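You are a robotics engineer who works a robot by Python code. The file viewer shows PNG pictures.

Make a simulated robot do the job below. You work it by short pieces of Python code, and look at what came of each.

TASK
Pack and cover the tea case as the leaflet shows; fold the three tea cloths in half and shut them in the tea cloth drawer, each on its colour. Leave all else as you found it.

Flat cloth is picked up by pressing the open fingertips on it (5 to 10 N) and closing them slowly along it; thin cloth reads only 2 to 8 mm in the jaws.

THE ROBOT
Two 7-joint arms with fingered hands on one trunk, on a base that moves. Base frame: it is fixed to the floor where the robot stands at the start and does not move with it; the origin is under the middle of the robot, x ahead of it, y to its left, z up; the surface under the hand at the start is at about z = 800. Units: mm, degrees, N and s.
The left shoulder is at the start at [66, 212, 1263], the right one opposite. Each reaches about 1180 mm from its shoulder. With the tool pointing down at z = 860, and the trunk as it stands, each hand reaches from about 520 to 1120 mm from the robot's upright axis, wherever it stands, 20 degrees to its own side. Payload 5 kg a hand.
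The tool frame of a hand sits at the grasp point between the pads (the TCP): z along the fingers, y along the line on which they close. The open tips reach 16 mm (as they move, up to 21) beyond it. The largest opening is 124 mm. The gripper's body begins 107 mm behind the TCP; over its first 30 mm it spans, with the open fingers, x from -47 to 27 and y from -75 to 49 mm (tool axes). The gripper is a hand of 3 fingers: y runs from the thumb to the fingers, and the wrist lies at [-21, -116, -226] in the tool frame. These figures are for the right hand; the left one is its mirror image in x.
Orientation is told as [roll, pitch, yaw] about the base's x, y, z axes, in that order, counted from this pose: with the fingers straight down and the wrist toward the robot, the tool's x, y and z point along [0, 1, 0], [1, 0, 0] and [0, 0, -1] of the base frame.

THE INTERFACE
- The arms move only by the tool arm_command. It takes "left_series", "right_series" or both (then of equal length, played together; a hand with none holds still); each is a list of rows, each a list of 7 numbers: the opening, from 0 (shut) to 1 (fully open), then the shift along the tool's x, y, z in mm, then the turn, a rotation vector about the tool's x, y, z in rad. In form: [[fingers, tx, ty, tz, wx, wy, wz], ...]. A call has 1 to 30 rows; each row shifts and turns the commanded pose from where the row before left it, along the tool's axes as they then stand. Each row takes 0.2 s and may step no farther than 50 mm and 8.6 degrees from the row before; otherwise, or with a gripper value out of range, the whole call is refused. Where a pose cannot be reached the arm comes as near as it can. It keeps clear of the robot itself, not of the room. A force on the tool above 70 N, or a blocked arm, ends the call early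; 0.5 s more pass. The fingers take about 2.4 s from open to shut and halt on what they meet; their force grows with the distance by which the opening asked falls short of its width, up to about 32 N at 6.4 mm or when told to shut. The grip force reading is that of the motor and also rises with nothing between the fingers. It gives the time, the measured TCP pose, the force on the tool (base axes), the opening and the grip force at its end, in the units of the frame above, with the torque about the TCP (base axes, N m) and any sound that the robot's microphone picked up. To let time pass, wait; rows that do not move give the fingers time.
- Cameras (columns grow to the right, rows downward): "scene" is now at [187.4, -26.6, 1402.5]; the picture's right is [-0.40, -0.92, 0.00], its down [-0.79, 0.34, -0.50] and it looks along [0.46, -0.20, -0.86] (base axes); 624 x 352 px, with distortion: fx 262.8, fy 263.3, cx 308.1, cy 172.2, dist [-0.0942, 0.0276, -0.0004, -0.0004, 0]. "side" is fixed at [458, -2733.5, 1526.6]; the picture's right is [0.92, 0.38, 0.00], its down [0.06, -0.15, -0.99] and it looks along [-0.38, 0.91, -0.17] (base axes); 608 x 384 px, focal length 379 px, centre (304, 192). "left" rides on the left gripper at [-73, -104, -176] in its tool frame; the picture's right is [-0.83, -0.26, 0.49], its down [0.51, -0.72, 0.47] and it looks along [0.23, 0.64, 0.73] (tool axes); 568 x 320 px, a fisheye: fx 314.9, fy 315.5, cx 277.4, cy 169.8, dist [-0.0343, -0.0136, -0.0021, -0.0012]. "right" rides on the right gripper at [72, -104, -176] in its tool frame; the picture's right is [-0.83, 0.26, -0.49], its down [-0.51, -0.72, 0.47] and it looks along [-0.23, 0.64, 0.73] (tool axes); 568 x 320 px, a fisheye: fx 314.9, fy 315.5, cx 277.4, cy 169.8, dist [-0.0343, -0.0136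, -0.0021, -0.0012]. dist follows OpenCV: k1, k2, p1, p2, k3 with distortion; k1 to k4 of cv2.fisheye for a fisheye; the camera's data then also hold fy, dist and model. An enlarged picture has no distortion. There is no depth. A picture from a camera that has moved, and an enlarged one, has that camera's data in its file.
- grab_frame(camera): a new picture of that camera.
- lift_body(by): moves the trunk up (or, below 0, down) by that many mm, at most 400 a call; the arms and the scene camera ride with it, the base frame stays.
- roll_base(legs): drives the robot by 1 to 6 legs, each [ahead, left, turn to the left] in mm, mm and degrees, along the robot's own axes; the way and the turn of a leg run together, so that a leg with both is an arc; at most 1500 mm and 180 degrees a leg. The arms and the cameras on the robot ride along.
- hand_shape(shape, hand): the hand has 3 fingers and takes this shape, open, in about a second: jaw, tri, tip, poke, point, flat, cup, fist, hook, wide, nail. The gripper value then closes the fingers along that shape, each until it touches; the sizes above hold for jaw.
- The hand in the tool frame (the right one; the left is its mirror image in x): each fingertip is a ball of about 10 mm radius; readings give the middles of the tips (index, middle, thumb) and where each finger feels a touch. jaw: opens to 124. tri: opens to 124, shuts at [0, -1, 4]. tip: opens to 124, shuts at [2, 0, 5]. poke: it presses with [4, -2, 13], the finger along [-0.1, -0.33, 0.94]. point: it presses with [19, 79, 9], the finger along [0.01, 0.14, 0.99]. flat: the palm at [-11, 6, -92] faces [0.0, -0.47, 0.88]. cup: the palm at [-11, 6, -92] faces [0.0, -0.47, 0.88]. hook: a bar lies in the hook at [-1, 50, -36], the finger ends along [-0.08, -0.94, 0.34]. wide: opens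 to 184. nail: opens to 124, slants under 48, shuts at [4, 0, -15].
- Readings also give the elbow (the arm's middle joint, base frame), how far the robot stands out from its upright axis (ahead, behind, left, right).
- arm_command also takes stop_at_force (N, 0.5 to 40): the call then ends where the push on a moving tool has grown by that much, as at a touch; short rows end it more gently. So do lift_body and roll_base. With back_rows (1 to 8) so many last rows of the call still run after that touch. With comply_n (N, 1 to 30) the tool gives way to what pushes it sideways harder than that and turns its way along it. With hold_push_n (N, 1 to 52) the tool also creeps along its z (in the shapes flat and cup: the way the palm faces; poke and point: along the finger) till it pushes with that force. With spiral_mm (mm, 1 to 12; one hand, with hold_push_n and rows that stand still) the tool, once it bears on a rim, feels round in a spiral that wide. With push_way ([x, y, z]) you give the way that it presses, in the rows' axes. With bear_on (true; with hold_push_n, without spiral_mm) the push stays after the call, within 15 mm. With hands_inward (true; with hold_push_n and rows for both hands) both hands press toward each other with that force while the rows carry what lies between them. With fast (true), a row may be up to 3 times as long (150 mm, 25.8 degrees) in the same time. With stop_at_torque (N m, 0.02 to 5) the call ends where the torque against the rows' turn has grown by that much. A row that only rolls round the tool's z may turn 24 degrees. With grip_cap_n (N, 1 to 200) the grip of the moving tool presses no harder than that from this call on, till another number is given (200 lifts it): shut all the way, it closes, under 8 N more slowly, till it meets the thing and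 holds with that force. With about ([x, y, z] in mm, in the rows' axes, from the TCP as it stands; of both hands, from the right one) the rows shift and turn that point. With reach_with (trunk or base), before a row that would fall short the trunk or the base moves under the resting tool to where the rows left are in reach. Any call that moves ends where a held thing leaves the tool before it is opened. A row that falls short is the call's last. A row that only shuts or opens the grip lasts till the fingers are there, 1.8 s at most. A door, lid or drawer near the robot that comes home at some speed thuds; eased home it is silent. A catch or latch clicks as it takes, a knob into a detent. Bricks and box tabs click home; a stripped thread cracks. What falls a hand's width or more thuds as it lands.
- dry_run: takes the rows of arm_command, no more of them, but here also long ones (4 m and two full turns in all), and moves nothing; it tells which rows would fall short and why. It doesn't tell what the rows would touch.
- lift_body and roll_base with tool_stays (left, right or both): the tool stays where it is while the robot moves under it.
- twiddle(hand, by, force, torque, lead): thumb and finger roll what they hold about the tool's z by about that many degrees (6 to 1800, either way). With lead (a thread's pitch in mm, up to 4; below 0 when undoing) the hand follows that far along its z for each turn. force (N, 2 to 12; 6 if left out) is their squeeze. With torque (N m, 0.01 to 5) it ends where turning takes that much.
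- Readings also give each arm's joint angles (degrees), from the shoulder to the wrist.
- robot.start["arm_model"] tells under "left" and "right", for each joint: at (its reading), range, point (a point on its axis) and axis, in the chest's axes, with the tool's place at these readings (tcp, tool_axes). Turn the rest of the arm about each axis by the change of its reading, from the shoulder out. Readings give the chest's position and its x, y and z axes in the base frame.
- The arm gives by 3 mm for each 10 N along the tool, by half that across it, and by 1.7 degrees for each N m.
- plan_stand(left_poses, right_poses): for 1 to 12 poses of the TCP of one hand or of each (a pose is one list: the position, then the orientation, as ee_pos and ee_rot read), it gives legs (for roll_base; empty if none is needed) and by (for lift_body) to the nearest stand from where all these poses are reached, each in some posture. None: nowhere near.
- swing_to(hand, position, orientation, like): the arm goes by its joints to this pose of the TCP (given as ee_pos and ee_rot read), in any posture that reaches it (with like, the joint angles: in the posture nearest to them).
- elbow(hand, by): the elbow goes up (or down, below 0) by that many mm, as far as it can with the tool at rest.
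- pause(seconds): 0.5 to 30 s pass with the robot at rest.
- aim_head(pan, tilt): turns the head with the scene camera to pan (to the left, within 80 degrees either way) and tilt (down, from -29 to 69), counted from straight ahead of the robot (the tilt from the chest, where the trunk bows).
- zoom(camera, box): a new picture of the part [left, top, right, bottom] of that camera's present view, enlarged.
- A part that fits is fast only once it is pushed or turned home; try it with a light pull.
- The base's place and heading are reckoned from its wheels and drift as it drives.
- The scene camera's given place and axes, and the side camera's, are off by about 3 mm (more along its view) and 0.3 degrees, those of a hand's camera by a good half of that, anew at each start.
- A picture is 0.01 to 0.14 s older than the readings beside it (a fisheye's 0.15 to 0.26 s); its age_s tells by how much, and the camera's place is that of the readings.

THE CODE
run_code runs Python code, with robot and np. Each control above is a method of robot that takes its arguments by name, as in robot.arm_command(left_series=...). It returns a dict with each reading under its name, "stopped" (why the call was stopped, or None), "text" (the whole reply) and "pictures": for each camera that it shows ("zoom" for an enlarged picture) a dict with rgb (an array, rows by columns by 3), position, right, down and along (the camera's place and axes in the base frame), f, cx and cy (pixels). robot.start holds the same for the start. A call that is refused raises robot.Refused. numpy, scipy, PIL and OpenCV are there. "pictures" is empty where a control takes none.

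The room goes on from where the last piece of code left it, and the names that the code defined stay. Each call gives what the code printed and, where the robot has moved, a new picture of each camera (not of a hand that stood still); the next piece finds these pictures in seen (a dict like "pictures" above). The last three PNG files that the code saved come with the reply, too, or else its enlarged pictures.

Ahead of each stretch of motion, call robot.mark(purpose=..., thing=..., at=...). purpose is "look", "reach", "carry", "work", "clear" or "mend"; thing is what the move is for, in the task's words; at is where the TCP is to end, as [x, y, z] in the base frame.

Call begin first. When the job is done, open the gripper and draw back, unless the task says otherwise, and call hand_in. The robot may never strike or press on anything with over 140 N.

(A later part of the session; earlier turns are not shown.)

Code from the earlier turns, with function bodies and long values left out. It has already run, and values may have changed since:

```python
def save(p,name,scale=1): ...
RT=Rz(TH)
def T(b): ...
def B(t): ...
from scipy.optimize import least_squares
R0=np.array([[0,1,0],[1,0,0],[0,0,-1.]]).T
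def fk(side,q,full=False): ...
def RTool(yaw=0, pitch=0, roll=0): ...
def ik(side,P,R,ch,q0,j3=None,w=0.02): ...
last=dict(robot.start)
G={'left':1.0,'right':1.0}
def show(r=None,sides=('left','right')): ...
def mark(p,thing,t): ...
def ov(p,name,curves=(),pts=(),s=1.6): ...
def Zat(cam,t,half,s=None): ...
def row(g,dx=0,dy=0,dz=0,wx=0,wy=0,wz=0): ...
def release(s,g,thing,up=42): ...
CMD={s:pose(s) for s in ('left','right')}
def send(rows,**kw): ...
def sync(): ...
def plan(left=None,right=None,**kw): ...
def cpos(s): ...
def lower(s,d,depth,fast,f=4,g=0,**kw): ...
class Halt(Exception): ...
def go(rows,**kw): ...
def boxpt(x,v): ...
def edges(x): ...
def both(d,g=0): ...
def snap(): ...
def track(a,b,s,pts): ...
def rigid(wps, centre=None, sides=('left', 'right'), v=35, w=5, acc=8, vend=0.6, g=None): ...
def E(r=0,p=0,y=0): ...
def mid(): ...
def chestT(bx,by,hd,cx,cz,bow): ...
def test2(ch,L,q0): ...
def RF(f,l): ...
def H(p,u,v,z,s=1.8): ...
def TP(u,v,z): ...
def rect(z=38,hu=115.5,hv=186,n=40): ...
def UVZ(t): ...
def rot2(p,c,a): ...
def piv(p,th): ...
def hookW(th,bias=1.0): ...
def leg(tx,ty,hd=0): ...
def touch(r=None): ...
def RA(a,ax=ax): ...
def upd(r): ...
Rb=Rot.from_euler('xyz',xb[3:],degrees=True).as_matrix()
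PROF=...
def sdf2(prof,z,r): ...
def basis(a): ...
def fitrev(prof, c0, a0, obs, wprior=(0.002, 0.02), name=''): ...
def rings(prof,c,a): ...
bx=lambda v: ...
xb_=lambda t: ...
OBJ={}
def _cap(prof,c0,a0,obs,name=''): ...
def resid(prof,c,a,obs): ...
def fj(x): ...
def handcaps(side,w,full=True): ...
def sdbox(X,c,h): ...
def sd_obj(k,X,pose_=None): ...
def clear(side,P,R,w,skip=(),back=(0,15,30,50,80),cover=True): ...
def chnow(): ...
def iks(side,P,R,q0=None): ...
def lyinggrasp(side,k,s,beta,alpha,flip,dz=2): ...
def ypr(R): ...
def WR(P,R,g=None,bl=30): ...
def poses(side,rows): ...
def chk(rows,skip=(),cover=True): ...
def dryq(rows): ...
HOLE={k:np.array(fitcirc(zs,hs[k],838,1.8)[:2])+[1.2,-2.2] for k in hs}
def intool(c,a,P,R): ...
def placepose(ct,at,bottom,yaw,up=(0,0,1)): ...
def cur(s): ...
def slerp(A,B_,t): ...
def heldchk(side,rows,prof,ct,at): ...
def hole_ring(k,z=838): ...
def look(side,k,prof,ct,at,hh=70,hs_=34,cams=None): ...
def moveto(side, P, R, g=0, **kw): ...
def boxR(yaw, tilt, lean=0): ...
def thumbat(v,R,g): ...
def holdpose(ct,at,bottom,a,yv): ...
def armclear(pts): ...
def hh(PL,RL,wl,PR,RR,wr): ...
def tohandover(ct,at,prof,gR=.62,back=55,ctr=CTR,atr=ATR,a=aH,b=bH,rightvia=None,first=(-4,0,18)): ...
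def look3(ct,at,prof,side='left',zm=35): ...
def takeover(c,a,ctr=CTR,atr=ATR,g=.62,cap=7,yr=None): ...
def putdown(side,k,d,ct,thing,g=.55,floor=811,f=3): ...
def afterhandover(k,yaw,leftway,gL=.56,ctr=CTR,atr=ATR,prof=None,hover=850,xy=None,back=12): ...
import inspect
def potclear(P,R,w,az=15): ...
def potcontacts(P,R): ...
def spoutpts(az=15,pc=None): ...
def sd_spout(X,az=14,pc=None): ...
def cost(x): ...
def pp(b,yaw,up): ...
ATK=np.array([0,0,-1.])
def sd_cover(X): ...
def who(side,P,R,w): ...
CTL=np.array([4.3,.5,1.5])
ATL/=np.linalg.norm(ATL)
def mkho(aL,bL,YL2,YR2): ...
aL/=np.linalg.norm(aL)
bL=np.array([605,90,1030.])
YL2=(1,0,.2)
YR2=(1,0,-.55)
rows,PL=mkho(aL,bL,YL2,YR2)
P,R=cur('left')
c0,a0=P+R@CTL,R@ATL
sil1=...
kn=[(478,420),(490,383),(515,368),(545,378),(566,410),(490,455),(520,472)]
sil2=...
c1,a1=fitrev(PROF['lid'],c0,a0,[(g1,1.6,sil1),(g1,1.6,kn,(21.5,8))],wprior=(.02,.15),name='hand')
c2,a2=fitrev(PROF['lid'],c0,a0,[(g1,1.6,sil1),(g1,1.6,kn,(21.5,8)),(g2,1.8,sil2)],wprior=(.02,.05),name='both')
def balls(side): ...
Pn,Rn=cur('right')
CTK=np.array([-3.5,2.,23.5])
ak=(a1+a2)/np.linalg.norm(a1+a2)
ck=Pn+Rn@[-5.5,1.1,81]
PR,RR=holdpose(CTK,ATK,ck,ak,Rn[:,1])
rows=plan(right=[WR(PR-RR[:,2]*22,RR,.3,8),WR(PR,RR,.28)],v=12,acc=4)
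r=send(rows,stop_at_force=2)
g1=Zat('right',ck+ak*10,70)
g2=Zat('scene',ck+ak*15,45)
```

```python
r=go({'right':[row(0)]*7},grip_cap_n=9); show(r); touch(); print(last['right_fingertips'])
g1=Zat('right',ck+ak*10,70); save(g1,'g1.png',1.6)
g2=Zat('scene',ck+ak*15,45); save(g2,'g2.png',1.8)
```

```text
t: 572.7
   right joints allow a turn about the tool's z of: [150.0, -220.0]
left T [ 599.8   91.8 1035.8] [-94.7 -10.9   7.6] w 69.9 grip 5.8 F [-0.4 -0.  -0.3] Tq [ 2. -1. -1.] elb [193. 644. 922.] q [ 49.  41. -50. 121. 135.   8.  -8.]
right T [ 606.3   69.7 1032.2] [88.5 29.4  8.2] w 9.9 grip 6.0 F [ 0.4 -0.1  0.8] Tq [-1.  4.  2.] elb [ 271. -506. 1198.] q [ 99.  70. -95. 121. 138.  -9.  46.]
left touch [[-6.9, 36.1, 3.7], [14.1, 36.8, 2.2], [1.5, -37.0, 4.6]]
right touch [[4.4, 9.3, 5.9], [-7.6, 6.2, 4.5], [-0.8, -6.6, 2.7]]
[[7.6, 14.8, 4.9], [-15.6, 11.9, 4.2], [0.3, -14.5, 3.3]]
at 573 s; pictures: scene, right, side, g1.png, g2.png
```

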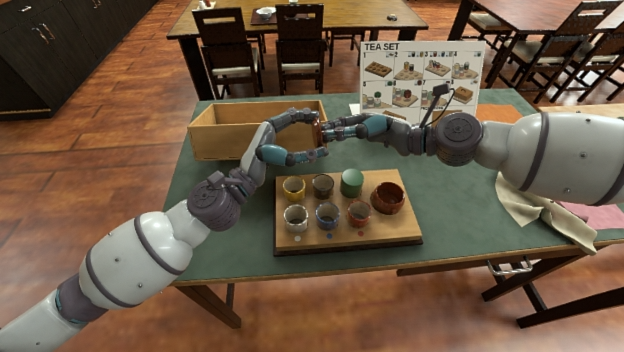

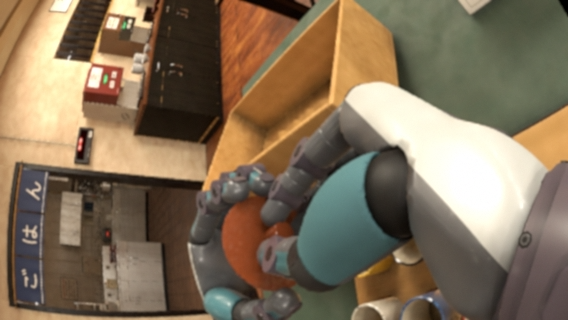

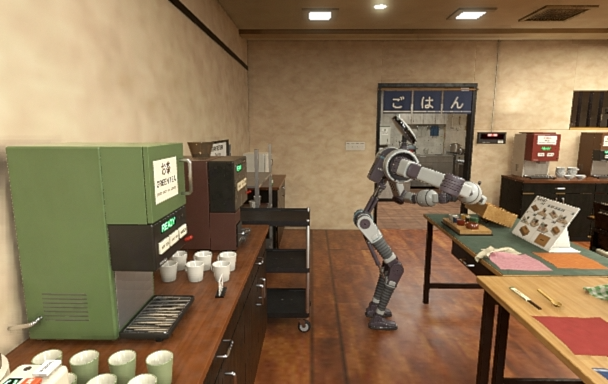

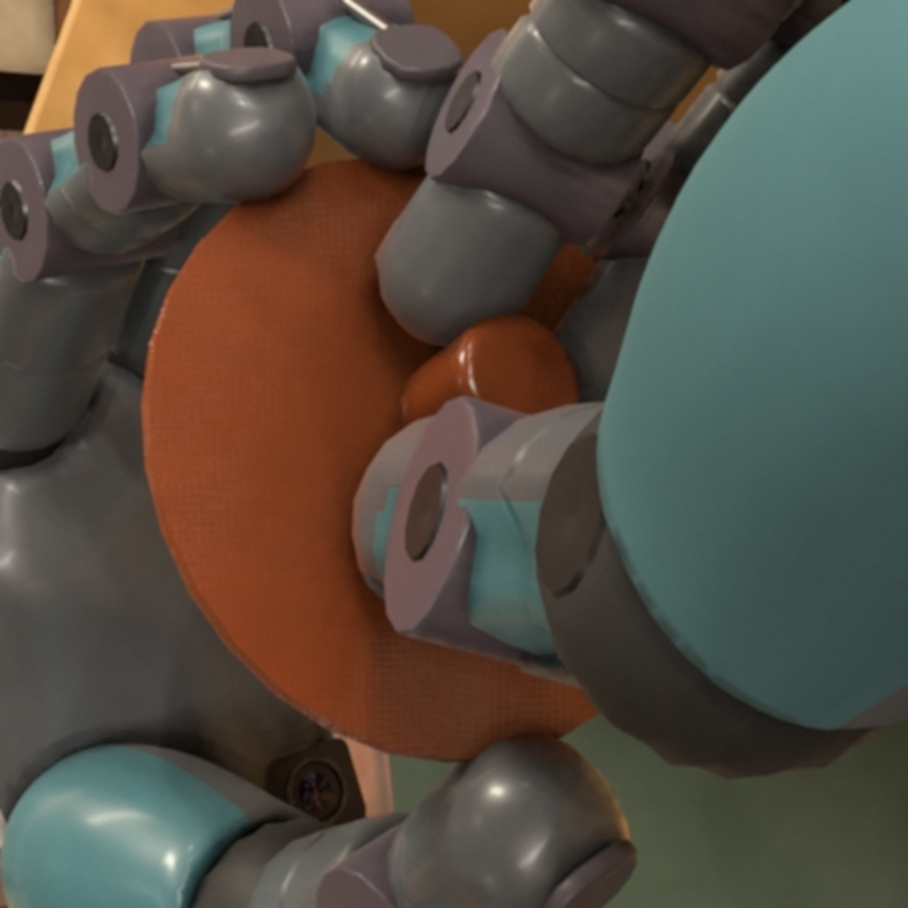

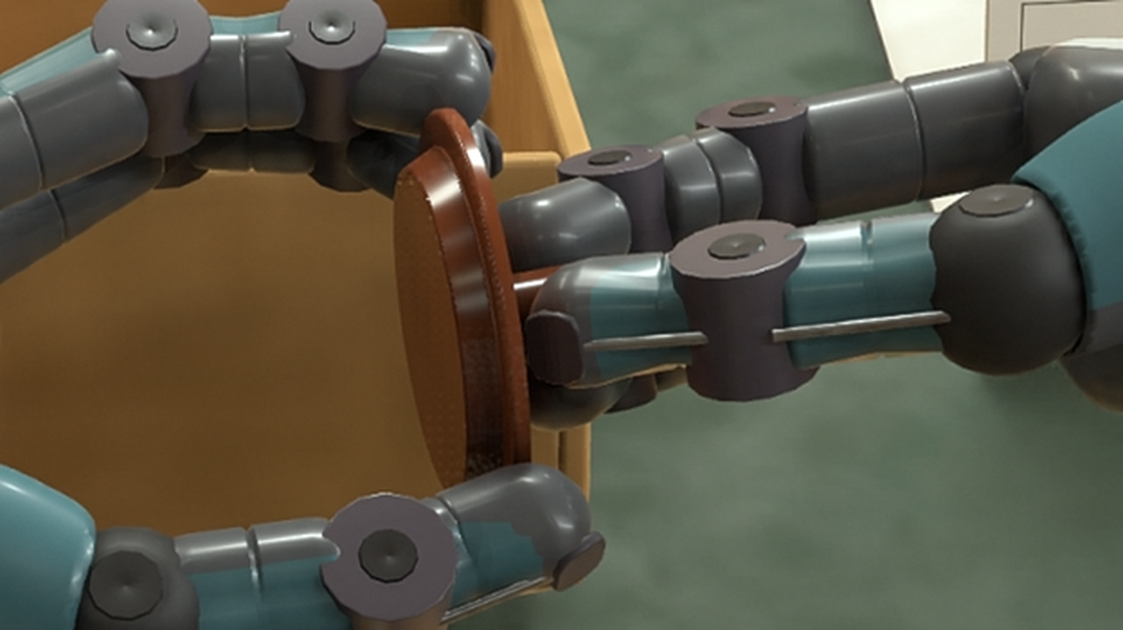

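```python
CTK=np.array([-1.2,1.3,22.5])
def spanR(skew=4): return Rb@E(0,-(90-skew),0)@R0
Rs=spanR(6); print(ypr(Rs),Rs.round(2).tolist())
Ps=bx((-100,45,47)); Pst=Ps-Rs[:,2]*75
for P in (Pst,Ps):
    q,e,pts=iks('left',P,Rs); print(P,q.round(),round(e,1),armclear(pts),pts[3].round(),pts[5].round(),clear('left',P,Rs,124,back=(0,)),who('left',P,Rs,124))
pts_,rs_,ids_=handcaps('left',124); X=Pst+pts_@Rs.T; print('lowest',(X[:,2]-rs_).min(), 'tray',(sdbox(X,np.array([553,21,819.]),np.array([113,184,19.]))-rs_).min())
sync(); G['left']=.72; G['right']=0; PL,RL=cur('left'); PR,RR=cur('right')
Ph,Rh=placepose(CTK,ATK,(*HOLE['pot'],893),20)
rows=plan(left=[WR(PL-RL[:,2]*45,RL,.72,20),WR((600,230,1030),slerp(RL,Rs,.55),.9,50),WR(Pst,Rs,1.)],right=[WR(PR-RR[:,2]*14,RR,0,8),WR((580,-30,1000),slerp(RR,Rh,.7),0,50),WR(Ph+[0,0,35],Rh,0,20),WR(Ph,Rh,0)],w=6)
chk(rows); heldchk('right',rows,PROF['lid'],CTK,ATK); dryq(rows)
for s in ('left','right'):
    q=last[s+'_joint angles']
    for i,(P,R,g) in enumerate(poses(s,rows[s])):
        q,e,pts=iks(s,P,R,q)
        if i%3==0 or e>1 or i==len(rows[s])-1: print(s,i+1,P.round(),q.round(),round(e,1),armclear(pts),pts[3].round(),pts[5].round())
```

```text
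[  0. -63.   1.] [[-0.03, 0.45, 0.89], [1.0, 0.01, 0.02], [0.0, 0.89, -0.45]]
[639.6 279.4 961. ] [ 46.  47. -56. 129. 124.  63. -92.] 0.0 {} [161. 675. 937.] [386. 294. 960.] {} {0: 46.1, 1: 46.1, 2: 58.0, 3: 83.9, 4: 141.0, 5: 141.0, 6: 223.3}
[706.4 281.2 926.9] [ 49.  43. -57. 118. 123.  59. -88.] 0.0 {} [191. 654. 929.] [452. 296. 926.] {'cover': 10.0, 'white': 23.0} {0: 13.9, 1: 16.6, 2: 10.0, 3: 20.3, 4: 66.4, 5: 66.4, 6: 150.6}
lowest 885.0427843587282 tray 83.1565609496977
left 21 rows; nearest {}
right 21 rows; nearest {}
hand to hand 32 row 1
held {'pot': (13.5, 21)}
{'left': 21, 'right': 21} ['every row is in reach']
left 1 [ 598.  105. 1035.] [ 47.  42. -47. 121. 135.   7.  -8.] 0.0 {} [180. 649. 920.] [464. 312. 974.]
left 4 [ 596.  156. 1032.] [ 48.  51. -50. 126. 136.  13. -13.] 0.0 {} [168. 702. 971.] [443. 355. 994.]
left 7 [ 597.  185. 1031.] [ 57.  58. -59. 131. 143.  28. -29.] 0.0 {} [ 180.  738. 1029.] [ 416.  363. 1022.]
left 10 [ 601.  213. 1026.] [ 61.  60. -64. 135. 146.  41. -45.] 0.0 {} [ 184.  749. 1051.] [ 393.  358. 1038.]
left 13 [ 610.  237. 1013.] [ 62.  59. -67. 136. 143.  53. -60.] 0.0 {} [ 192.  744. 1047.] [ 379.  342. 1033.]
left 16 [623. 259. 990.] [ 61.  56. -70. 134. 136.  64. -73.] 0.0 {} [ 203.  727. 1026.] [ 377.  320. 1006.]
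left 19 [636. 275. 967.] [ 60.  52. -73. 130. 128.  71. -83.] 0.0 {} [ 213.  707. 1003.] [383. 299. 971.]
left 21 [640. 279. 961.] [ 60.  51. -74. 129. 126.  73. -85.] 0.0 {} [216. 702. 997.] [386. 294. 960.]
right 1 [ 608.   57. 1032.] [ 96.  70. -92. 121. 140. -11.  44.] 0.0 {} [ 260. -511. 1194.] [ 532. -182. 1075.]
right 4 [ 602.   37. 1025.] [ 111.   72. -104.  121.  122.  -16.   54.] 0.0 {} [ 260. -515. 1235.] [ 540. -194. 1111.]
right 7 [ 595.   15. 1017.] [ 119.   72. -109.  122.  103.  -24.   61.] 0.0 {} [ 256. -517. 1260.] [ 540. -195. 1149.]
right 10 [ 588.   -6. 1008.] [ 124.   72. -111.  125.   88.  -33.   64.] 0.0 {} [ 254. -518. 1273.] [ 531. -185. 1180.]
right 13 [581. -26. 999.] [ 127.   72. -111.  128.   75.  -41.   64.] 0.0 {} [ 258. -516. 1283.] [ 514. -164. 1201.]
right 16 [567. -64. 973.] [ 128.   73. -113.  133.   62.  -49.   60.] 0.0 {} [ 245. -522. 1281.] [ 483. -158. 1193.]
right 19 [556. -91. 940.] [ 126.   74. -116.  136.   48.  -53.   59.] 0.0 {} [ 241. -523. 1273.] [ 455. -150. 1166.]
right 21 [556. -92. 916.] [ 123.   73. -117.  135.   44.  -52.   61.] 0.0 {} [ 246. -522. 1266.] [ 455. -151. 1141.]
at 573 s; pictures: scene, side
```

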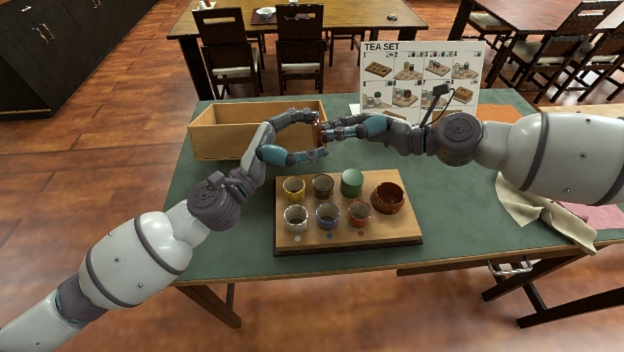

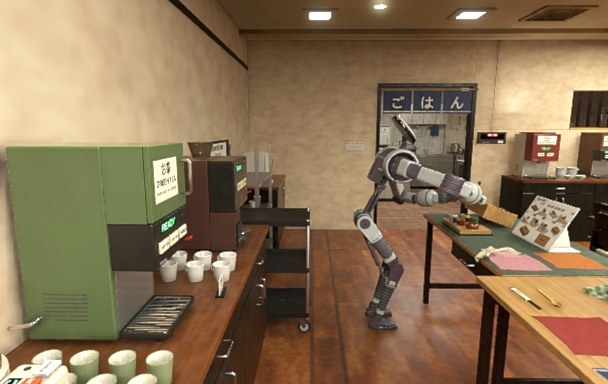

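```python
print(robot.start['arm_model']['left']['range'])
def longrows(side,L,start=None):
    P,R=start or (cpos(side),RT.T@CMD[side][1]); out=[]
    from scipy.spatial.transform import Rotation as Ro
    for P2,R2,g in L:
        out.append([g,*(R.T@(P2-P)),*Ro.from_matrix(R.T@R2).as_rotvec()]); P,R=P2,R2
    return [[float(x) for x in r_] for r_ in out]
piv=bx((116.5,0,-4.5)); ey=Rb[:,1]; print(piv)
from scipy.spatial.transform import Rotation as Ro
def tumble(P,R,deg,piv,ax=ey): Q=Ro.from_rotvec(np.radians(deg)*ax).as_matrix(); return piv+Q@(P-piv),Q@R
L=[(PL-RL[:,2]*45,RL,.72),(np.array([600,230,1030.]),slerp(RL,Rs,.55),.9),(Pst,Rs,1.),(Ps,Rs,1.)]
for d in (23,46,69): P,R=tumble(Ps,Rs,d,piv); L.append((P-[d*1.5,0,0],R,1.))
L+=[(L[-1][0]+[0,0,50],L[-1][1],1.),(np.array([680,238,1010.]),RTool(0,-45,0),.5),(np.array([760,238,905.]),RTool(0,-50,0),.5),(np.array([780,238,990.]),RTool(0,-5,0),.5),(np.array([800,238,990.]),RTool(0,40,0),.5),(np.array([553,21,1030.]),RTool(0,40,0),.5),(np.array([553,21,940.]),RTool(0,40,0),.5)]
print(robot.dry_run(left_series=longrows('left',L))['text'])
q=last['left_joint angles']; Pp,Rp=PL,RL
for P,R,g in L:
    for u in np.linspace(.2,1,5): q,e,pts=iks('left',Pp+(P-Pp)*u,slerp(Rp,R,u),q)
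    Pp,Rp=P,R; print(P.round(),ypr(R),q.round(),round(e,1),pts[3].round(),pts[5].round())
```

```text
[[-66.0, 170.0], [-23.0, 147.0], [-147.0, 147.0], [2.0, 144.0], [-164.0, 164.0], [-115.0, 115.0], [-172.0, 172.0]]
[891.1 241.3 801.2]
left hand would fall short: row 5, 6, 7, 8, 9, 12, 13, 14 (row 5: joint 5 at its end (1 is at the shoulder); short by 10.0 mm and 3.0 degrees; another posture of the arm reaches the last pose; with reach_with the robot looks for a place from which the rows are in reach)
left fingertips at the last pose, as now bent (base frame): [[538.0, 235.0, 908.0], [523.0, 252.0, 908.0], [482.0, 195.0, 967.0]]
[ 595.  136. 1032.] [-95. -11.   8.] [ 42.  43. -42. 122. 134.   2.  -7.] 0.0 [153. 658. 918.] [460. 343. 971.]
[ 600.  230. 1030.] [-53. -40.  20.] [ 61.  61. -64. 137. 146.  47. -54.] 0.0 [ 181.  752. 1056.] [ 380.  356. 1047.]
[640. 279. 961.] [  0. -63.   1.] [ 59.  51. -72. 129. 126.  72. -86.] 0.0 [212. 700. 993.] [386. 294. 960.]
[706. 281. 927.] [  0. -63.   1.] [ 62.  47. -72. 118. 125.  67. -81.] 0.0 [238. 679. 983.] [452. 296. 926.]
[736. 283. 989.] [  0. -40.   1.] [  48.   29.  -34.  124.  164.   65. -131.] 12.5 [218. 569. 878.] [ 497.  288. 1077.]
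[ 784.  285. 1021.] [  0. -17.   2.] [  56.   -6.   -9.  112.  164.   89. -172.] 36.3 [310. 299. 867.] [ 603.  262. 1198.]
[ 838.  287. 1018.] [0. 6. 2.] [  72.   -9.   -3.   89.  164.  104. -172.] 48.1 [408. 282. 961.] [ 743.  266. 1252.]
[ 838.  287. 1068.] [0. 6. 2.] [  76.   -9.   -3.   88.  164.  108. -172.] 50.0 [429. 282. 989.] [ 743.  267. 1302.]
[ 680.  238. 1010.] [  0. -45.  21.] [  35.   -3.  -26.  127.  132.   68. -147.] 0.0 [146. 309. 794.] [ 447.  171. 1088.]
[760. 238. 905.] [  0. -50.  21.] [  34.   -0.  -25.  109.  122.   52. -128.] 0.0 [145. 329. 792.] [522. 169. 961.]
[780. 238. 990.] [-0. -5. 21.] [  60.  -11.  -10.  104.  156.  101. -161.] 0.0 [335. 258. 893.] [ 646.  209. 1205.]
[800. 238. 990.] [ 0. 40. 21.] [  86.  -23.   26.   64.  142.  115. -172.] 36.9 [ 449.  189. 1068.] [ 853.  274. 1229.]
[ 553.   21. 1030.] [ 0. 40. 21.] [  43.  -23.  -24.  121.  164.  115. -144.] 172.6 [211. 150. 856.] [ 482.   93. 1201.]
[553.  21. 940.] [ 0. 40. 21.] [  40.  -23.  -22.  115.  164.  115. -146.] 123.2 [188. 150. 847.] [ 514.   86. 1140.]
at 573 s; pictures: scene, side
```

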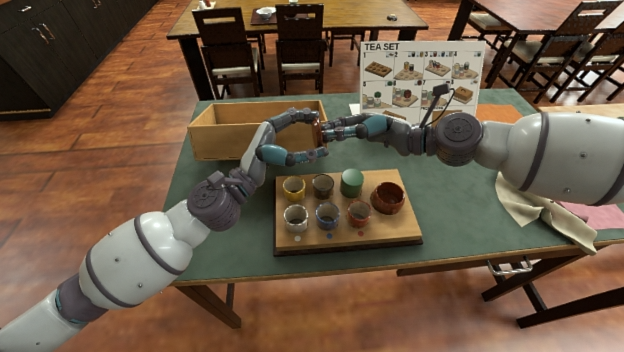

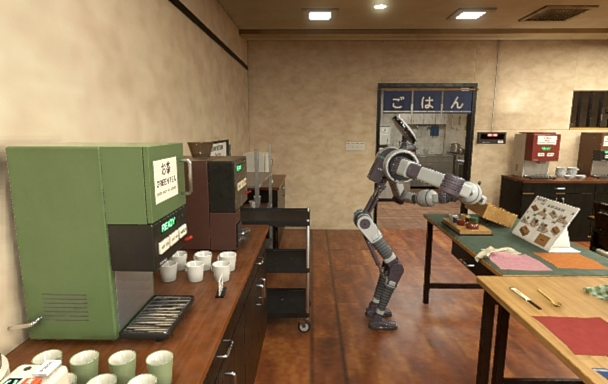

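```python
Rt=lambda yaw=0,pitch=0,roll=0: RT.T@RTool(yaw,pitch,roll)
print(ypr(Rt(0,-50,0)),ypr(E(0,-50,0)@R0))
Rt=lambda yaw=0,pitch=0,roll=0: E(roll,pitch,yaw)@R0
print(ypr(Rt(10,-50,5)))
def sweep(side,L,q=None,start=None):
    q=last[side+'_joint angles'] if q is None else q; Pp,Rp=start or cur(side)
    for P,R,g in L:
        for u in np.linspace(.1,1,10): q,e,pts=iks(side,Pp+(P-Pp)*u,slerp(Rp,R,u),q)
        Pp,Rp=P,R; print(P.round(),ypr(R),q.round(),round(e,1),pts[3].round(),pts[5].round(),armclear(pts))
L=[(PL-RL[:,2]*45,Rt(0,-5,-80),.72),(np.array([605,190,1020.]),Rt(-10,0,-45),.9),(np.array([615,250,1000.]),Rt(-5,-25,-12),1.),(Pst,Rs,1.),(Ps,Rs,1.)]
for d in (23,46,69): P,R=tumble(Ps,Rs,d,piv); L.append((P-[d*1.5,0,0],R,1.))
L+=[(L[-1][0]+[0,0,50],L[-1][1],1.),(np.array([680,238,1010.]),Rt(0,-45,0),.5),(np.array([760,238,905.]),Rt(0,-50,0),.5),(np.array([780,238,990.]),Rt(0,-5,0),.5),(np.array([800,238,990.]),Rt(0,40,0),.5),(np.array([553,21,1030.]),Rt(0,40,0),.5),(np.array([553,21,940.]),Rt(0,40,0),.5)]
print(robot.dry_run(left_series=longrows('left',L))['text']); sweep('left',L)
```

```text
[  0. -50.  -0.] [  0. -50.   0.]
[  5. -50.  10.]
left hand would fall short: row 3, 4, 6, 7, 8, 9, 10, 12, 13, 14, 15 (row 3: joint 3, 5 at its end (1 is at the shoulder); short by 60.0 mm and 40.0 degrees; another posture of the arm reaches the last pose; with reach_with the robot looks for a place from which the rows are in reach)
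left fingertips at the last pose, as now bent (base frame): [[542.0, 224.0, 908.0], [534.0, 246.0, 908.0], [475.0, 207.0, 967.0]]
[ 595.  136. 1032.] [-80.  -5.   0.] [ 78.  58. -77. 125. 155.  11. -11.] 0.0 [ 249.  738. 1092.] [ 478.  362. 1040.] {}
[ 605.  190. 1020.] [-45.   0. -10.] [ 150.   45. -146.  124.  164.    9.   -4.] 0.0 [ 332.  679. 1434.] [ 521.  382. 1164.] {}
[ 615.  250. 1000.] [-12. -25.  -5.] [ 142.   48. -147.  137.  164.   56.  -43.] 40.4 [ 333.  699. 1384.] [ 416.  362. 1108.] {}
[640. 279. 961.] [  0. -63.   1.] [ 102.   47. -121.  129.  135.   95.  -67.] 0.0 [ 354.  688. 1159.] [386. 294. 960.] {}
[706. 281. 927.] [  0. -63.   1.] [ 101.   44. -120.  118.  137.   90.  -61.] 0.0 [ 372.  668. 1152.] [452. 296. 926.] {}
[736. 283. 989.] [  0. -40.   1.] [  48.   29.  -34.  124.  164.   65. -132.] 12.5 [218. 568. 877.] [ 497.  288. 1077.] {}
[ 784.  285. 1021.] [  0. -17.   2.] [  56.   -6.   -9.  112.  164.   89. -172.] 36.3 [310. 299. 867.] [ 603.  262. 1198.] {}
[ 838.  287. 1018.] [0. 6. 2.] [  72.   -9.   -3.   89.  164.  104. -172.] 48.1 [408. 282. 961.] [ 743.  266. 1252.] {}
[ 838.  287. 1068.] [0. 6. 2.] [  76.   -9.   -3.   88.  164.  108. -172.] 50.0 [429. 282. 989.] [ 743.  267. 1302.] {}
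[ 680.  238. 1010.] [  0. -45.   0.] [  37.   16.  -25.  132.  162.   62. -149.] 0.0 [158. 462. 811.] [ 439.  259. 1088.] {}
[760. 238. 905.] [  0. -50.   0.] [  34.   12.  -23.  113.  151.   39. -140.] 0.0 [139. 433. 800.] [513. 259. 961.] {'table': 21}
[780. 238. 990.] [ 0. -5.  0.] [  59.  -10.  -10.  105.  164.   98. -172.] 34.3 [331. 271. 887.] [ 640.  225. 1201.] {}
[800. 238. 990.] [ 0. 40.  0.] [  86.  -14.    6.   57.  164.  115. -172.] 82.5 [ 464.  252. 1059.] [ 875.  242. 1223.] {}
[ 553.   21. 1030.] [ 0. 40.  0.] [  46.  -23.  -25.  119.  164.  115. -164.] 176.6 [226. 150. 863.] [ 494.   76. 1208.] {}
[553.  21. 940.] [ 0. 40.  0.] [  42.  -23.  -23.  112.  164.  115. -166.] 126.0 [203. 150. 853.] [ 526.   68. 1145.] {}
at 573 s; pictures: scene, side
```

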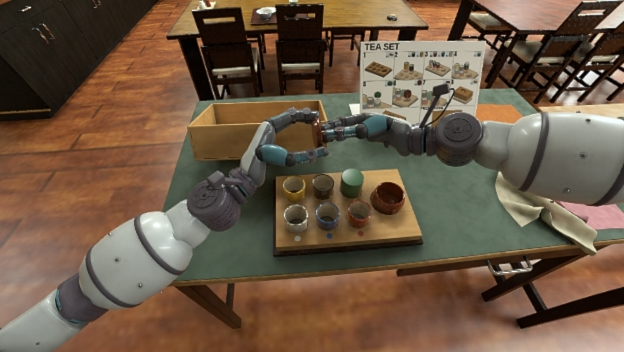

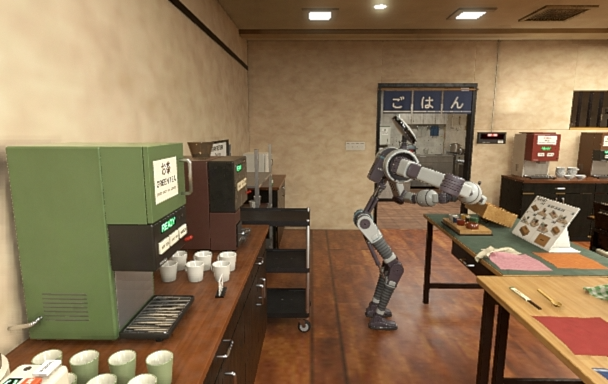

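```python
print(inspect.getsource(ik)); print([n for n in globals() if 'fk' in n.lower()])
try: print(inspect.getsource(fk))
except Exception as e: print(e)
qs,e,pts=iks('left',Pst,Rs,[45,35,-45,129,-50,-55,85]); print(qs.round(),e,pts[3])
sweep('left',L[4:],qs,(Pst,Rs))
```

```text
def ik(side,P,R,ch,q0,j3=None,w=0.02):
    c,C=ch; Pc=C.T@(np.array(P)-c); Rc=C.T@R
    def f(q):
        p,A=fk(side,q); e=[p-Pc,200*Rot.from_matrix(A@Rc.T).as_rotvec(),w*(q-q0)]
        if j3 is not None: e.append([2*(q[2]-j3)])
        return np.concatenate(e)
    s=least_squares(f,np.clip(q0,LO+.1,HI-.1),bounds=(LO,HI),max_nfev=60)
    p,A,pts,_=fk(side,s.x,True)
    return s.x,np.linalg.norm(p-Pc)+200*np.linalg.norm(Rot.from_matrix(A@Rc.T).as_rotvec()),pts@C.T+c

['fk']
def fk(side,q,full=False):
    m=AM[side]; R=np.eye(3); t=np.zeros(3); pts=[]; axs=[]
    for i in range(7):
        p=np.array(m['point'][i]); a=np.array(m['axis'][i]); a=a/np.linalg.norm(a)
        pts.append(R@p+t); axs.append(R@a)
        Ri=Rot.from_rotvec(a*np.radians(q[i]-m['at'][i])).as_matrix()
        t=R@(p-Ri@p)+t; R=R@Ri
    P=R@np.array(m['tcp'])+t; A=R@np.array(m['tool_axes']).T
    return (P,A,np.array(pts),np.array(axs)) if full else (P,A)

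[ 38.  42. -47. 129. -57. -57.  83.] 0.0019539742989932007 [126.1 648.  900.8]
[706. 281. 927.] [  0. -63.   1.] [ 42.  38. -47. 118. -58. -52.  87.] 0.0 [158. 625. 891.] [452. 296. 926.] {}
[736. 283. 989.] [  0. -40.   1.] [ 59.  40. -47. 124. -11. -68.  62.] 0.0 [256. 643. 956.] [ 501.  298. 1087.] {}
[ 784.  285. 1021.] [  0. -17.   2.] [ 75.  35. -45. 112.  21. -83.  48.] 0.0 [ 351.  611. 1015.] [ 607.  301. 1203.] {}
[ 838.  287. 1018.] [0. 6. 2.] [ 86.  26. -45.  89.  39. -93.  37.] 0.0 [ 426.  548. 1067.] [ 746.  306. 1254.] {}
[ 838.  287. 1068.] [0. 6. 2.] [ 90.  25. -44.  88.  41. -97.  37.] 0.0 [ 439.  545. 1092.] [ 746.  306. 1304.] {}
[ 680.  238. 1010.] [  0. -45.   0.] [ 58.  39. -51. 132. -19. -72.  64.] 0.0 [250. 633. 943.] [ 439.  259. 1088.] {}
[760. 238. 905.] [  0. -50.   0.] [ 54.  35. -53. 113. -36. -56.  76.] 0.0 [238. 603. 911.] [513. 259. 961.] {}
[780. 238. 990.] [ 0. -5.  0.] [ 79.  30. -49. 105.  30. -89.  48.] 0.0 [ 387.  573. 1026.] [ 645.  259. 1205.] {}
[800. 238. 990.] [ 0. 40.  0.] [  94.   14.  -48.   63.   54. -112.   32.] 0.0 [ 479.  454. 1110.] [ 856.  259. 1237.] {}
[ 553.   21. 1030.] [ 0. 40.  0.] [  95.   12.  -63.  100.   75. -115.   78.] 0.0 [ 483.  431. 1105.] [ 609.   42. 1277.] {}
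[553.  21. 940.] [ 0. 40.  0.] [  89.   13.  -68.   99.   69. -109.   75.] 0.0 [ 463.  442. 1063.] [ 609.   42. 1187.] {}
at 573 s; pictures: none, as the robot has not moved
```

```python
def fkT(side,q):
    c,C=chnow(); p,A,pts,_=fk(side,q,True); return T(C@p+c),RT.T@C@A,np.array([T(x) for x in pts@C.T+c])
def swingsim(side,q0,q1,w=124):
    for u in np.linspace(0,1,11):
        P,R,pts=fkT(side,q0+(q1-q0)*u); print(P.round(),ypr(R),clear(side,P,R,w,back=(0,)),armclear(pts))
assert sum(t is not None for t in last['right_touch'])==3
mark('carry','teapot lid',Ph)
r=send({'left':[row(.74)]}); show(r); touch()
assert last.get('right_touch') and last['right_grip_force']>4 and not last.get('left_touch')
sync(); G['left']=.74; G['right']=0; PL,RL=cur('left'); PR,RR=cur('right')
rows=plan(left=[WR(PL-RL[:,2]*45,RL,.74,20),WR((600,200,1045),RL,1.)],right=[WR(PR-RR[:,2]*14,RR,0,8),WR((580,-30,1000),slerp(RR,Rh,.7),0,50),WR(Ph+[0,0,35],Rh,0,20),WR(Ph,Rh,0)],w=6)
chk(rows); dryq(rows)
try:
    r=go(rows); show(r); touch()
except Halt as e: print('HALT',e)
gs=look('right','pot',PROF['lid'],CTK,ATK,90,32)
```

```text
t: 574.1
   left joints allow a turn about the tool's z of: [200.0, -190.0]
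left T [ 599.8   91.8 1035.8] [-94.7 -10.9   7.6] w 93.6 grip 0.0 F [0.2 1.  0.3] Tq [1. 1. 2.] elb [194. 646. 920.] q [ 49.  41. -50. 121. 135.   8.  -8.]
right T [ 606.2   69.8 1032.1] [88.5 29.4  8.2] w 9.7 grip 6.4 F [ 0.3  0.2 -0.7] Tq [ 0.  3. -2.] elb [ 271. -506. 1198.] q [ 98.  70. -95. 121. 138.  -9.  46.]
left touch None
right touch [[4.2, 7.6, 3.7], [-8.9, 7.1, 7.5], [-1.7, -5.8, 3.1]]
left 20 rows; nearest {}
right 20 rows; nearest {}
hand to hand 27 row 1
{'left': 20, 'right': 20} ['every row is in reach']
   t: 578.8
   left joints allow a turn about the tool's z of: [190.0, -190.0]
   right joints allow a turn about the tool's z of: [110.0, -220.0]
left T [ 601.2  201.1 1045.8] [-94.7 -10.8   7.6] w 119.5 grip 0.0 F [ 0.9  1.  -0.6] Tq [-0.  2.  2.] elb [117. 677. 928.] q [ 37.  46. -32. 121. 131.  -5.   0.]
right T [556.2 -92.5 917.1] [ 0.2 -0.2 20.2] w 6.9 grip 6.4 F [-0.4  0.4 -0.2] Tq [ 2.  0. -2.] elb [ 245. -519. 1275.] q [ 127.   73. -122.  135.   44.  -50.   62.]
left touch None
right touch [[3.7, 7.5, 5.2], [-8.8, 7.0, 4.0], [-0.1, -6.0, 3.7]]
at 579 s; pictures: scene, right, left, side, g1.png, g2.png
```

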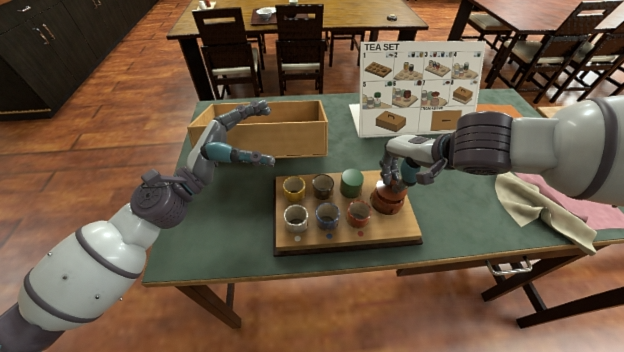

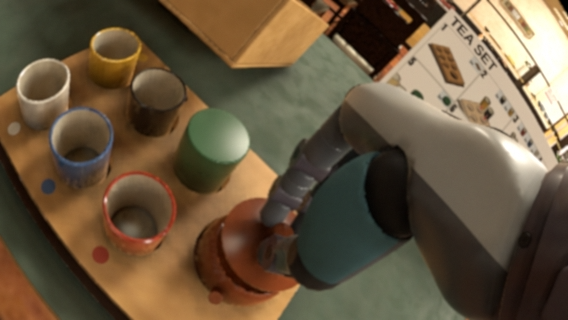

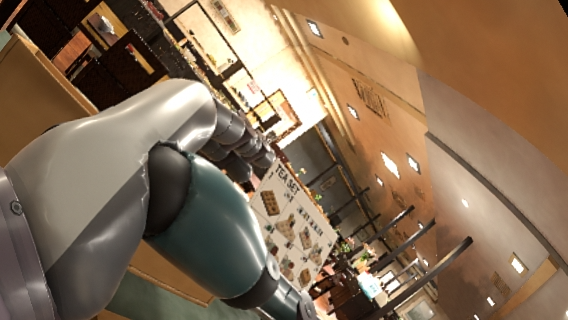

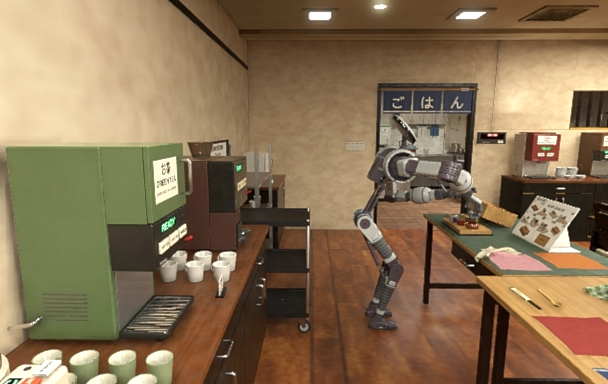

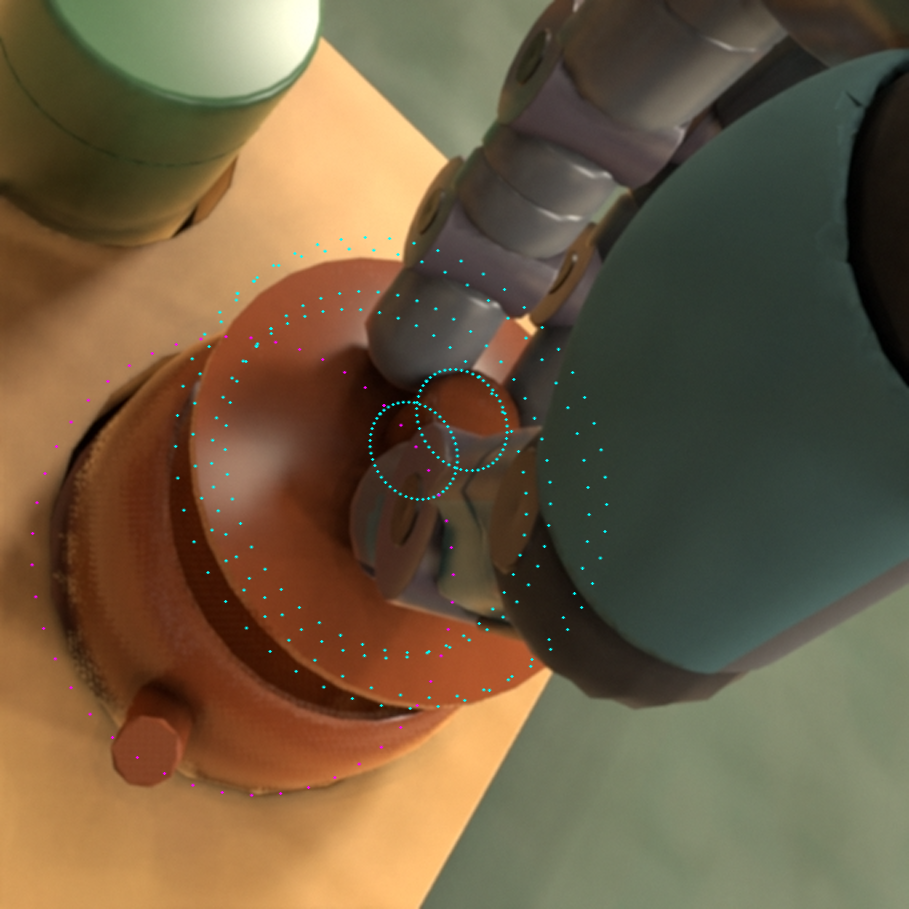

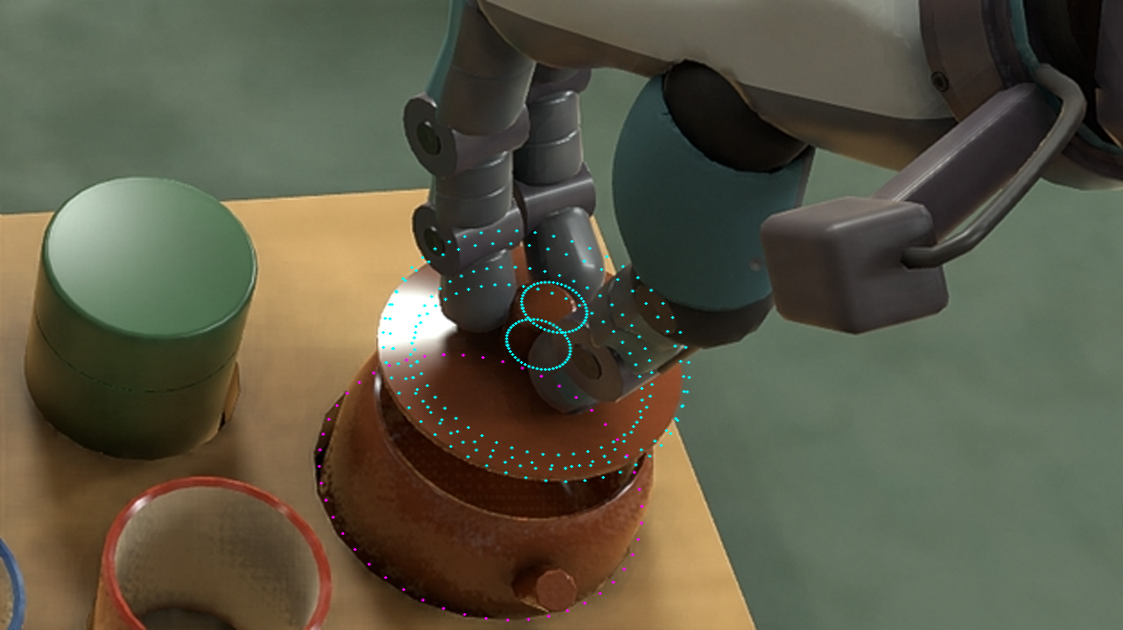

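```python
g1,g2=gs; P,R=cur('right'); c0,a0=P+R@CTK,R@ATK; print(c0)
PROF['lid']=[(-7,29.5),(-.01,30),(0,37.5),(4,37.5),(7,20),(8,8),(21.5,8)]
s1=[(400,260),(350,258),(290,276),(240,312),(207,360),(191,420),(195,490),(220,560),(265,628),(330,680),(400,704),(460,706),(510,690),(540,670)]
s2=[(378,340),(390,295),(425,263),(385,378),(420,425),(480,466),(550,481),(610,473),(660,440),(682,395)]
ch_,ah_=fitrev(PROF['lid'],c0,a0,[(g1,1.6,s1)],wprior=(.1,.1),name='lid hand')
cs_,as_=fitrev(PROF['lid'],c0,a0,[(g2,1.8,s2)],wprior=(.1,.1),name='lid scene')
cb_,ab_=fitrev(PROF['lid'],c0,a0,[(g1,1.6,s1),(g2,1.8,s2)],wprior=(.03,.03),name='lid both')
def circ(p,pts,z,s):
    X=np.array([H(p,u,v,z,s)[:2] for u,v in pts]); f=least_squares(lambda x:np.linalg.norm(X-x[:2],axis=1)-x[2],[*X.mean(0),30]); return f.x.round(1),abs(f.fun).max().round(1)
print('rim hand',circ(g1,[(215,340),(185,385),(170,450),(176,530),(210,610),(270,680),(340,712),(400,714)],872.5,1.6))
print('rim scene',circ(g2,[(381,385),(390,425),(425,470),(480,505),(540,517),(595,508),(630,483),(643,458)],872.5,1.8))
g3=Zat('side',c0-[0,0,15],18); save(g3,'g3.png',1.8)
```

```text
[557.9 -93.1 894.6]
lid hand bottom [557.7, -94.8, 894.8] axis [0.006, 0.002, 1.0] rms 0.02 max 0.0
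lid scene bottom [556.2, -91.2, 895.6] axis [0.008, 0.022, 1.0] rms 0.10 max 0.2
lid both bottom [542.2, -85.1, 916.9] axis [-0.102, 0.134, 0.986] rms 0.32 max 0.9
rim hand (array([565.1, -96.6,  38.7]), np.float64(0.5))
rim scene (array([558.4, -94.2,  34.6]), np.float64(0.5))
at 579 s; pictures: g3.png
```

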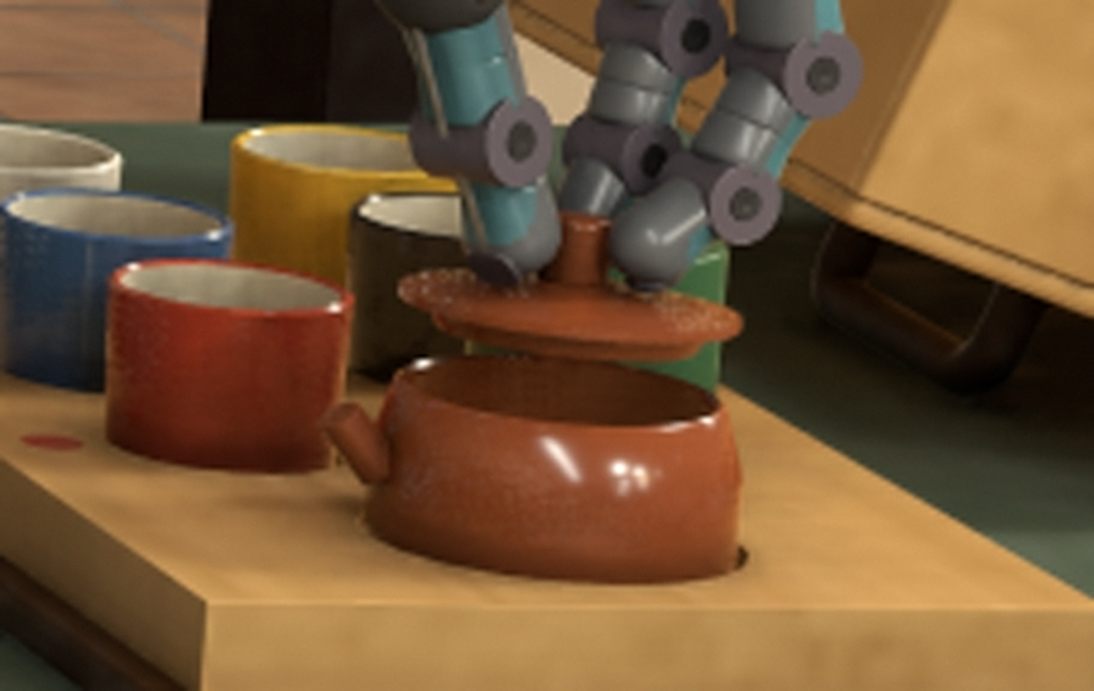

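```python
mark('carry','teapot lid',P+[-2.6,.6,-19])
r=lower('right',(-2.6,.6),25,10,f=2.5); show(r,('right',)); touch(); P,R=cur('right'); print('bottom',P+R@CTK)
g3=Zat('side',c0-[0,0,15],18); save(g3,'g3.png',1.8); g2=Zat('scene',c0-[0,0,15],50); save(g2,'g2.png',1.8)
```

```text
STOPPED stopped in row 10 (right hand): the force on the tool changed by as much as was asked; the commanded pose now lies on the row's line, as far along as the tool got
   t: 581.2
   right joints allow a turn about the tool's z of: [110.0, -220.0]
   stopped in row 10 (right hand): the force on the tool changed by as much as was asked; the commanded pose now lies on the row's line, as far along as the tool got
right T [554.1 -91.  895.2] [ 0.2 -0.2 20.2] w 7.0 grip 6.9 F [ 0.6 -0.1 -0.4] Tq [0. 1. 1.] elb [ 251. -517. 1270.] q [ 124.   72. -121.  134.   41.  -49.   64.]
left touch None
right touch [[3.1, 7.9, 5.1], [-8.0, 7.1, 4.3], [0.4, -5.9, 2.8]]
bottom [555.8 -91.6 872.7]
at 581 s; pictures: scene, right, side, g3.png, g2.png
```

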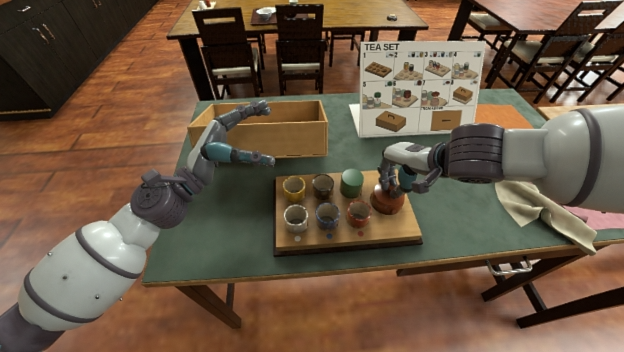

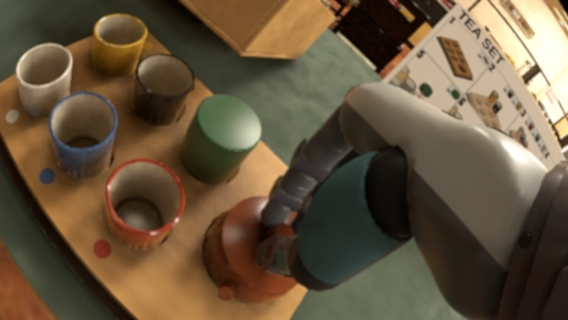

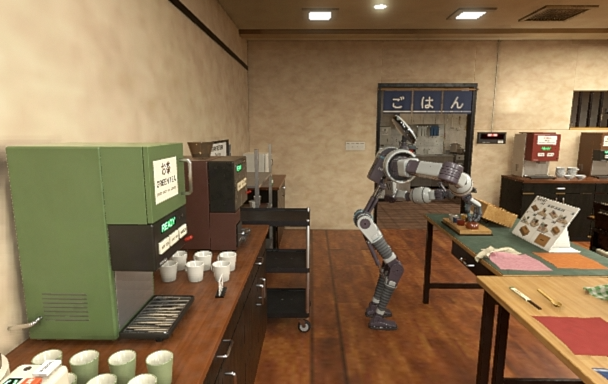

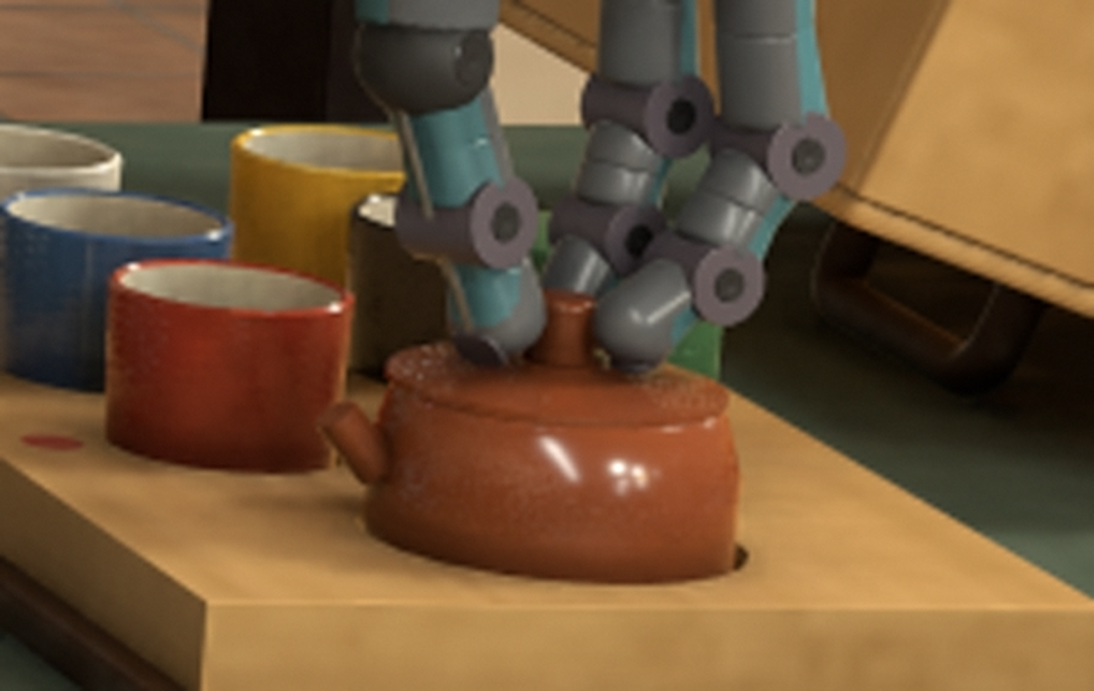

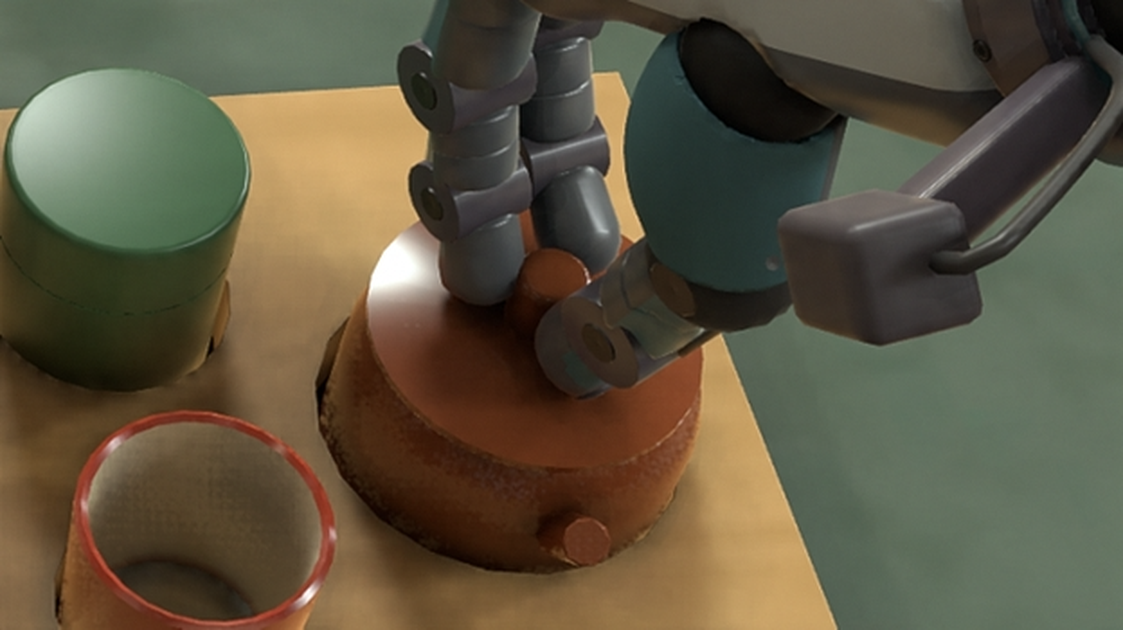

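```python
r=release('right',.3,'teapot lid'); touch(); OBJ['lid']=(np.array([557,-92.4,872.5]),np.array([0,0,1.]))
sync(); G['right']=.3; P,R=cur('right'); mark('clear','teapot lid',(630,-345,975))
rows=plan(right=[WR(P+[0,0,35],R,.3,20),WR((590,-200,980),Rt(35),.3,50),WR((630,-345,975),Rt(50),.3)],w=6); chk(rows); dryq(rows)
try:
    r=go(rows); show(r)
except Halt as e: print('HALT',e)
Pst2=Pst+[-10,0,25]
q1,e,pts=iks('left',Pst2,Rs,[42,42,-47,129,-50,-57,83]); print(q1.round(),e); swingsim('left',np.array(last['left_joint angles']),q1)
g2=Zat('scene',(553,20,840),110); save(g2,'g2.png',1.8)
```

```text
left touch None
right touch None
right 10 rows; nearest {'pot': (21.6, 1), 'lid': (13.3, 1)}
hand to hand 235 row 1
{'right': 10} ['every row is in reach']
   t: 585.3
   right joints allow a turn about the tool's z of: [180.0, -150.0]
left T [ 601.   201.3 1045.5] [-94.7 -10.9   7.6] w 119.5 grip 0.1 F [-0.2  0.7 -0.9] Tq [-2.  3. -1.] elb [118. 676. 928.] q [ 36.  46. -31. 121. 131.  -6.  -0.]
right T [ 627.3 -345.5  975.9] [ 0.  -0.3 49.5] w 36.5 grip 0.1 F [-0.2  0.1  0.8] Tq [-2.  2. -1.] elb [ 140. -552. 1264.] q [ 128.   86. -111.  102.  113.  -51.  -41.]
[ 39.  44. -48. 132. -54. -60.  81.] 0.0011248066675310698
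[ 602.  200. 1046.] [-94. -11.   8.] {} {}
[ 571.  169. 1020.] [-85. -17.   0.] {} {}
[548. 146. 984.] [-74. -20.  -7.] {} {}
[535. 136. 942.] [-61. -22. -13.] {} {}
[535. 138. 902.] [-48. -22. -16.] {'white': -3.0} {}
[546. 151. 871.] [-36. -23. -17.] {'yellow': 0.7, 'black': 22.2, 'white': -4.3} {}
[567. 174. 855.] [-25. -25. -16.] {'table': 11.6, 'yellow': -0.1, 'white': 9.5} {}
[592. 202. 858.] [-15. -30. -13.] {'cover': 8.7, 'table': 8.9} {}
[615. 232. 882.] [ -7. -38.  -9.] {'cover': 3.8, 'table': 24.7} {}
[630. 258. 926.] [ -1. -49.  -4.] {'cover': 18.9} {}
[630. 279. 986.] [  0. -63.   1.] {} {}
at 585 s; pictures: scene, right, side, g2.png
```

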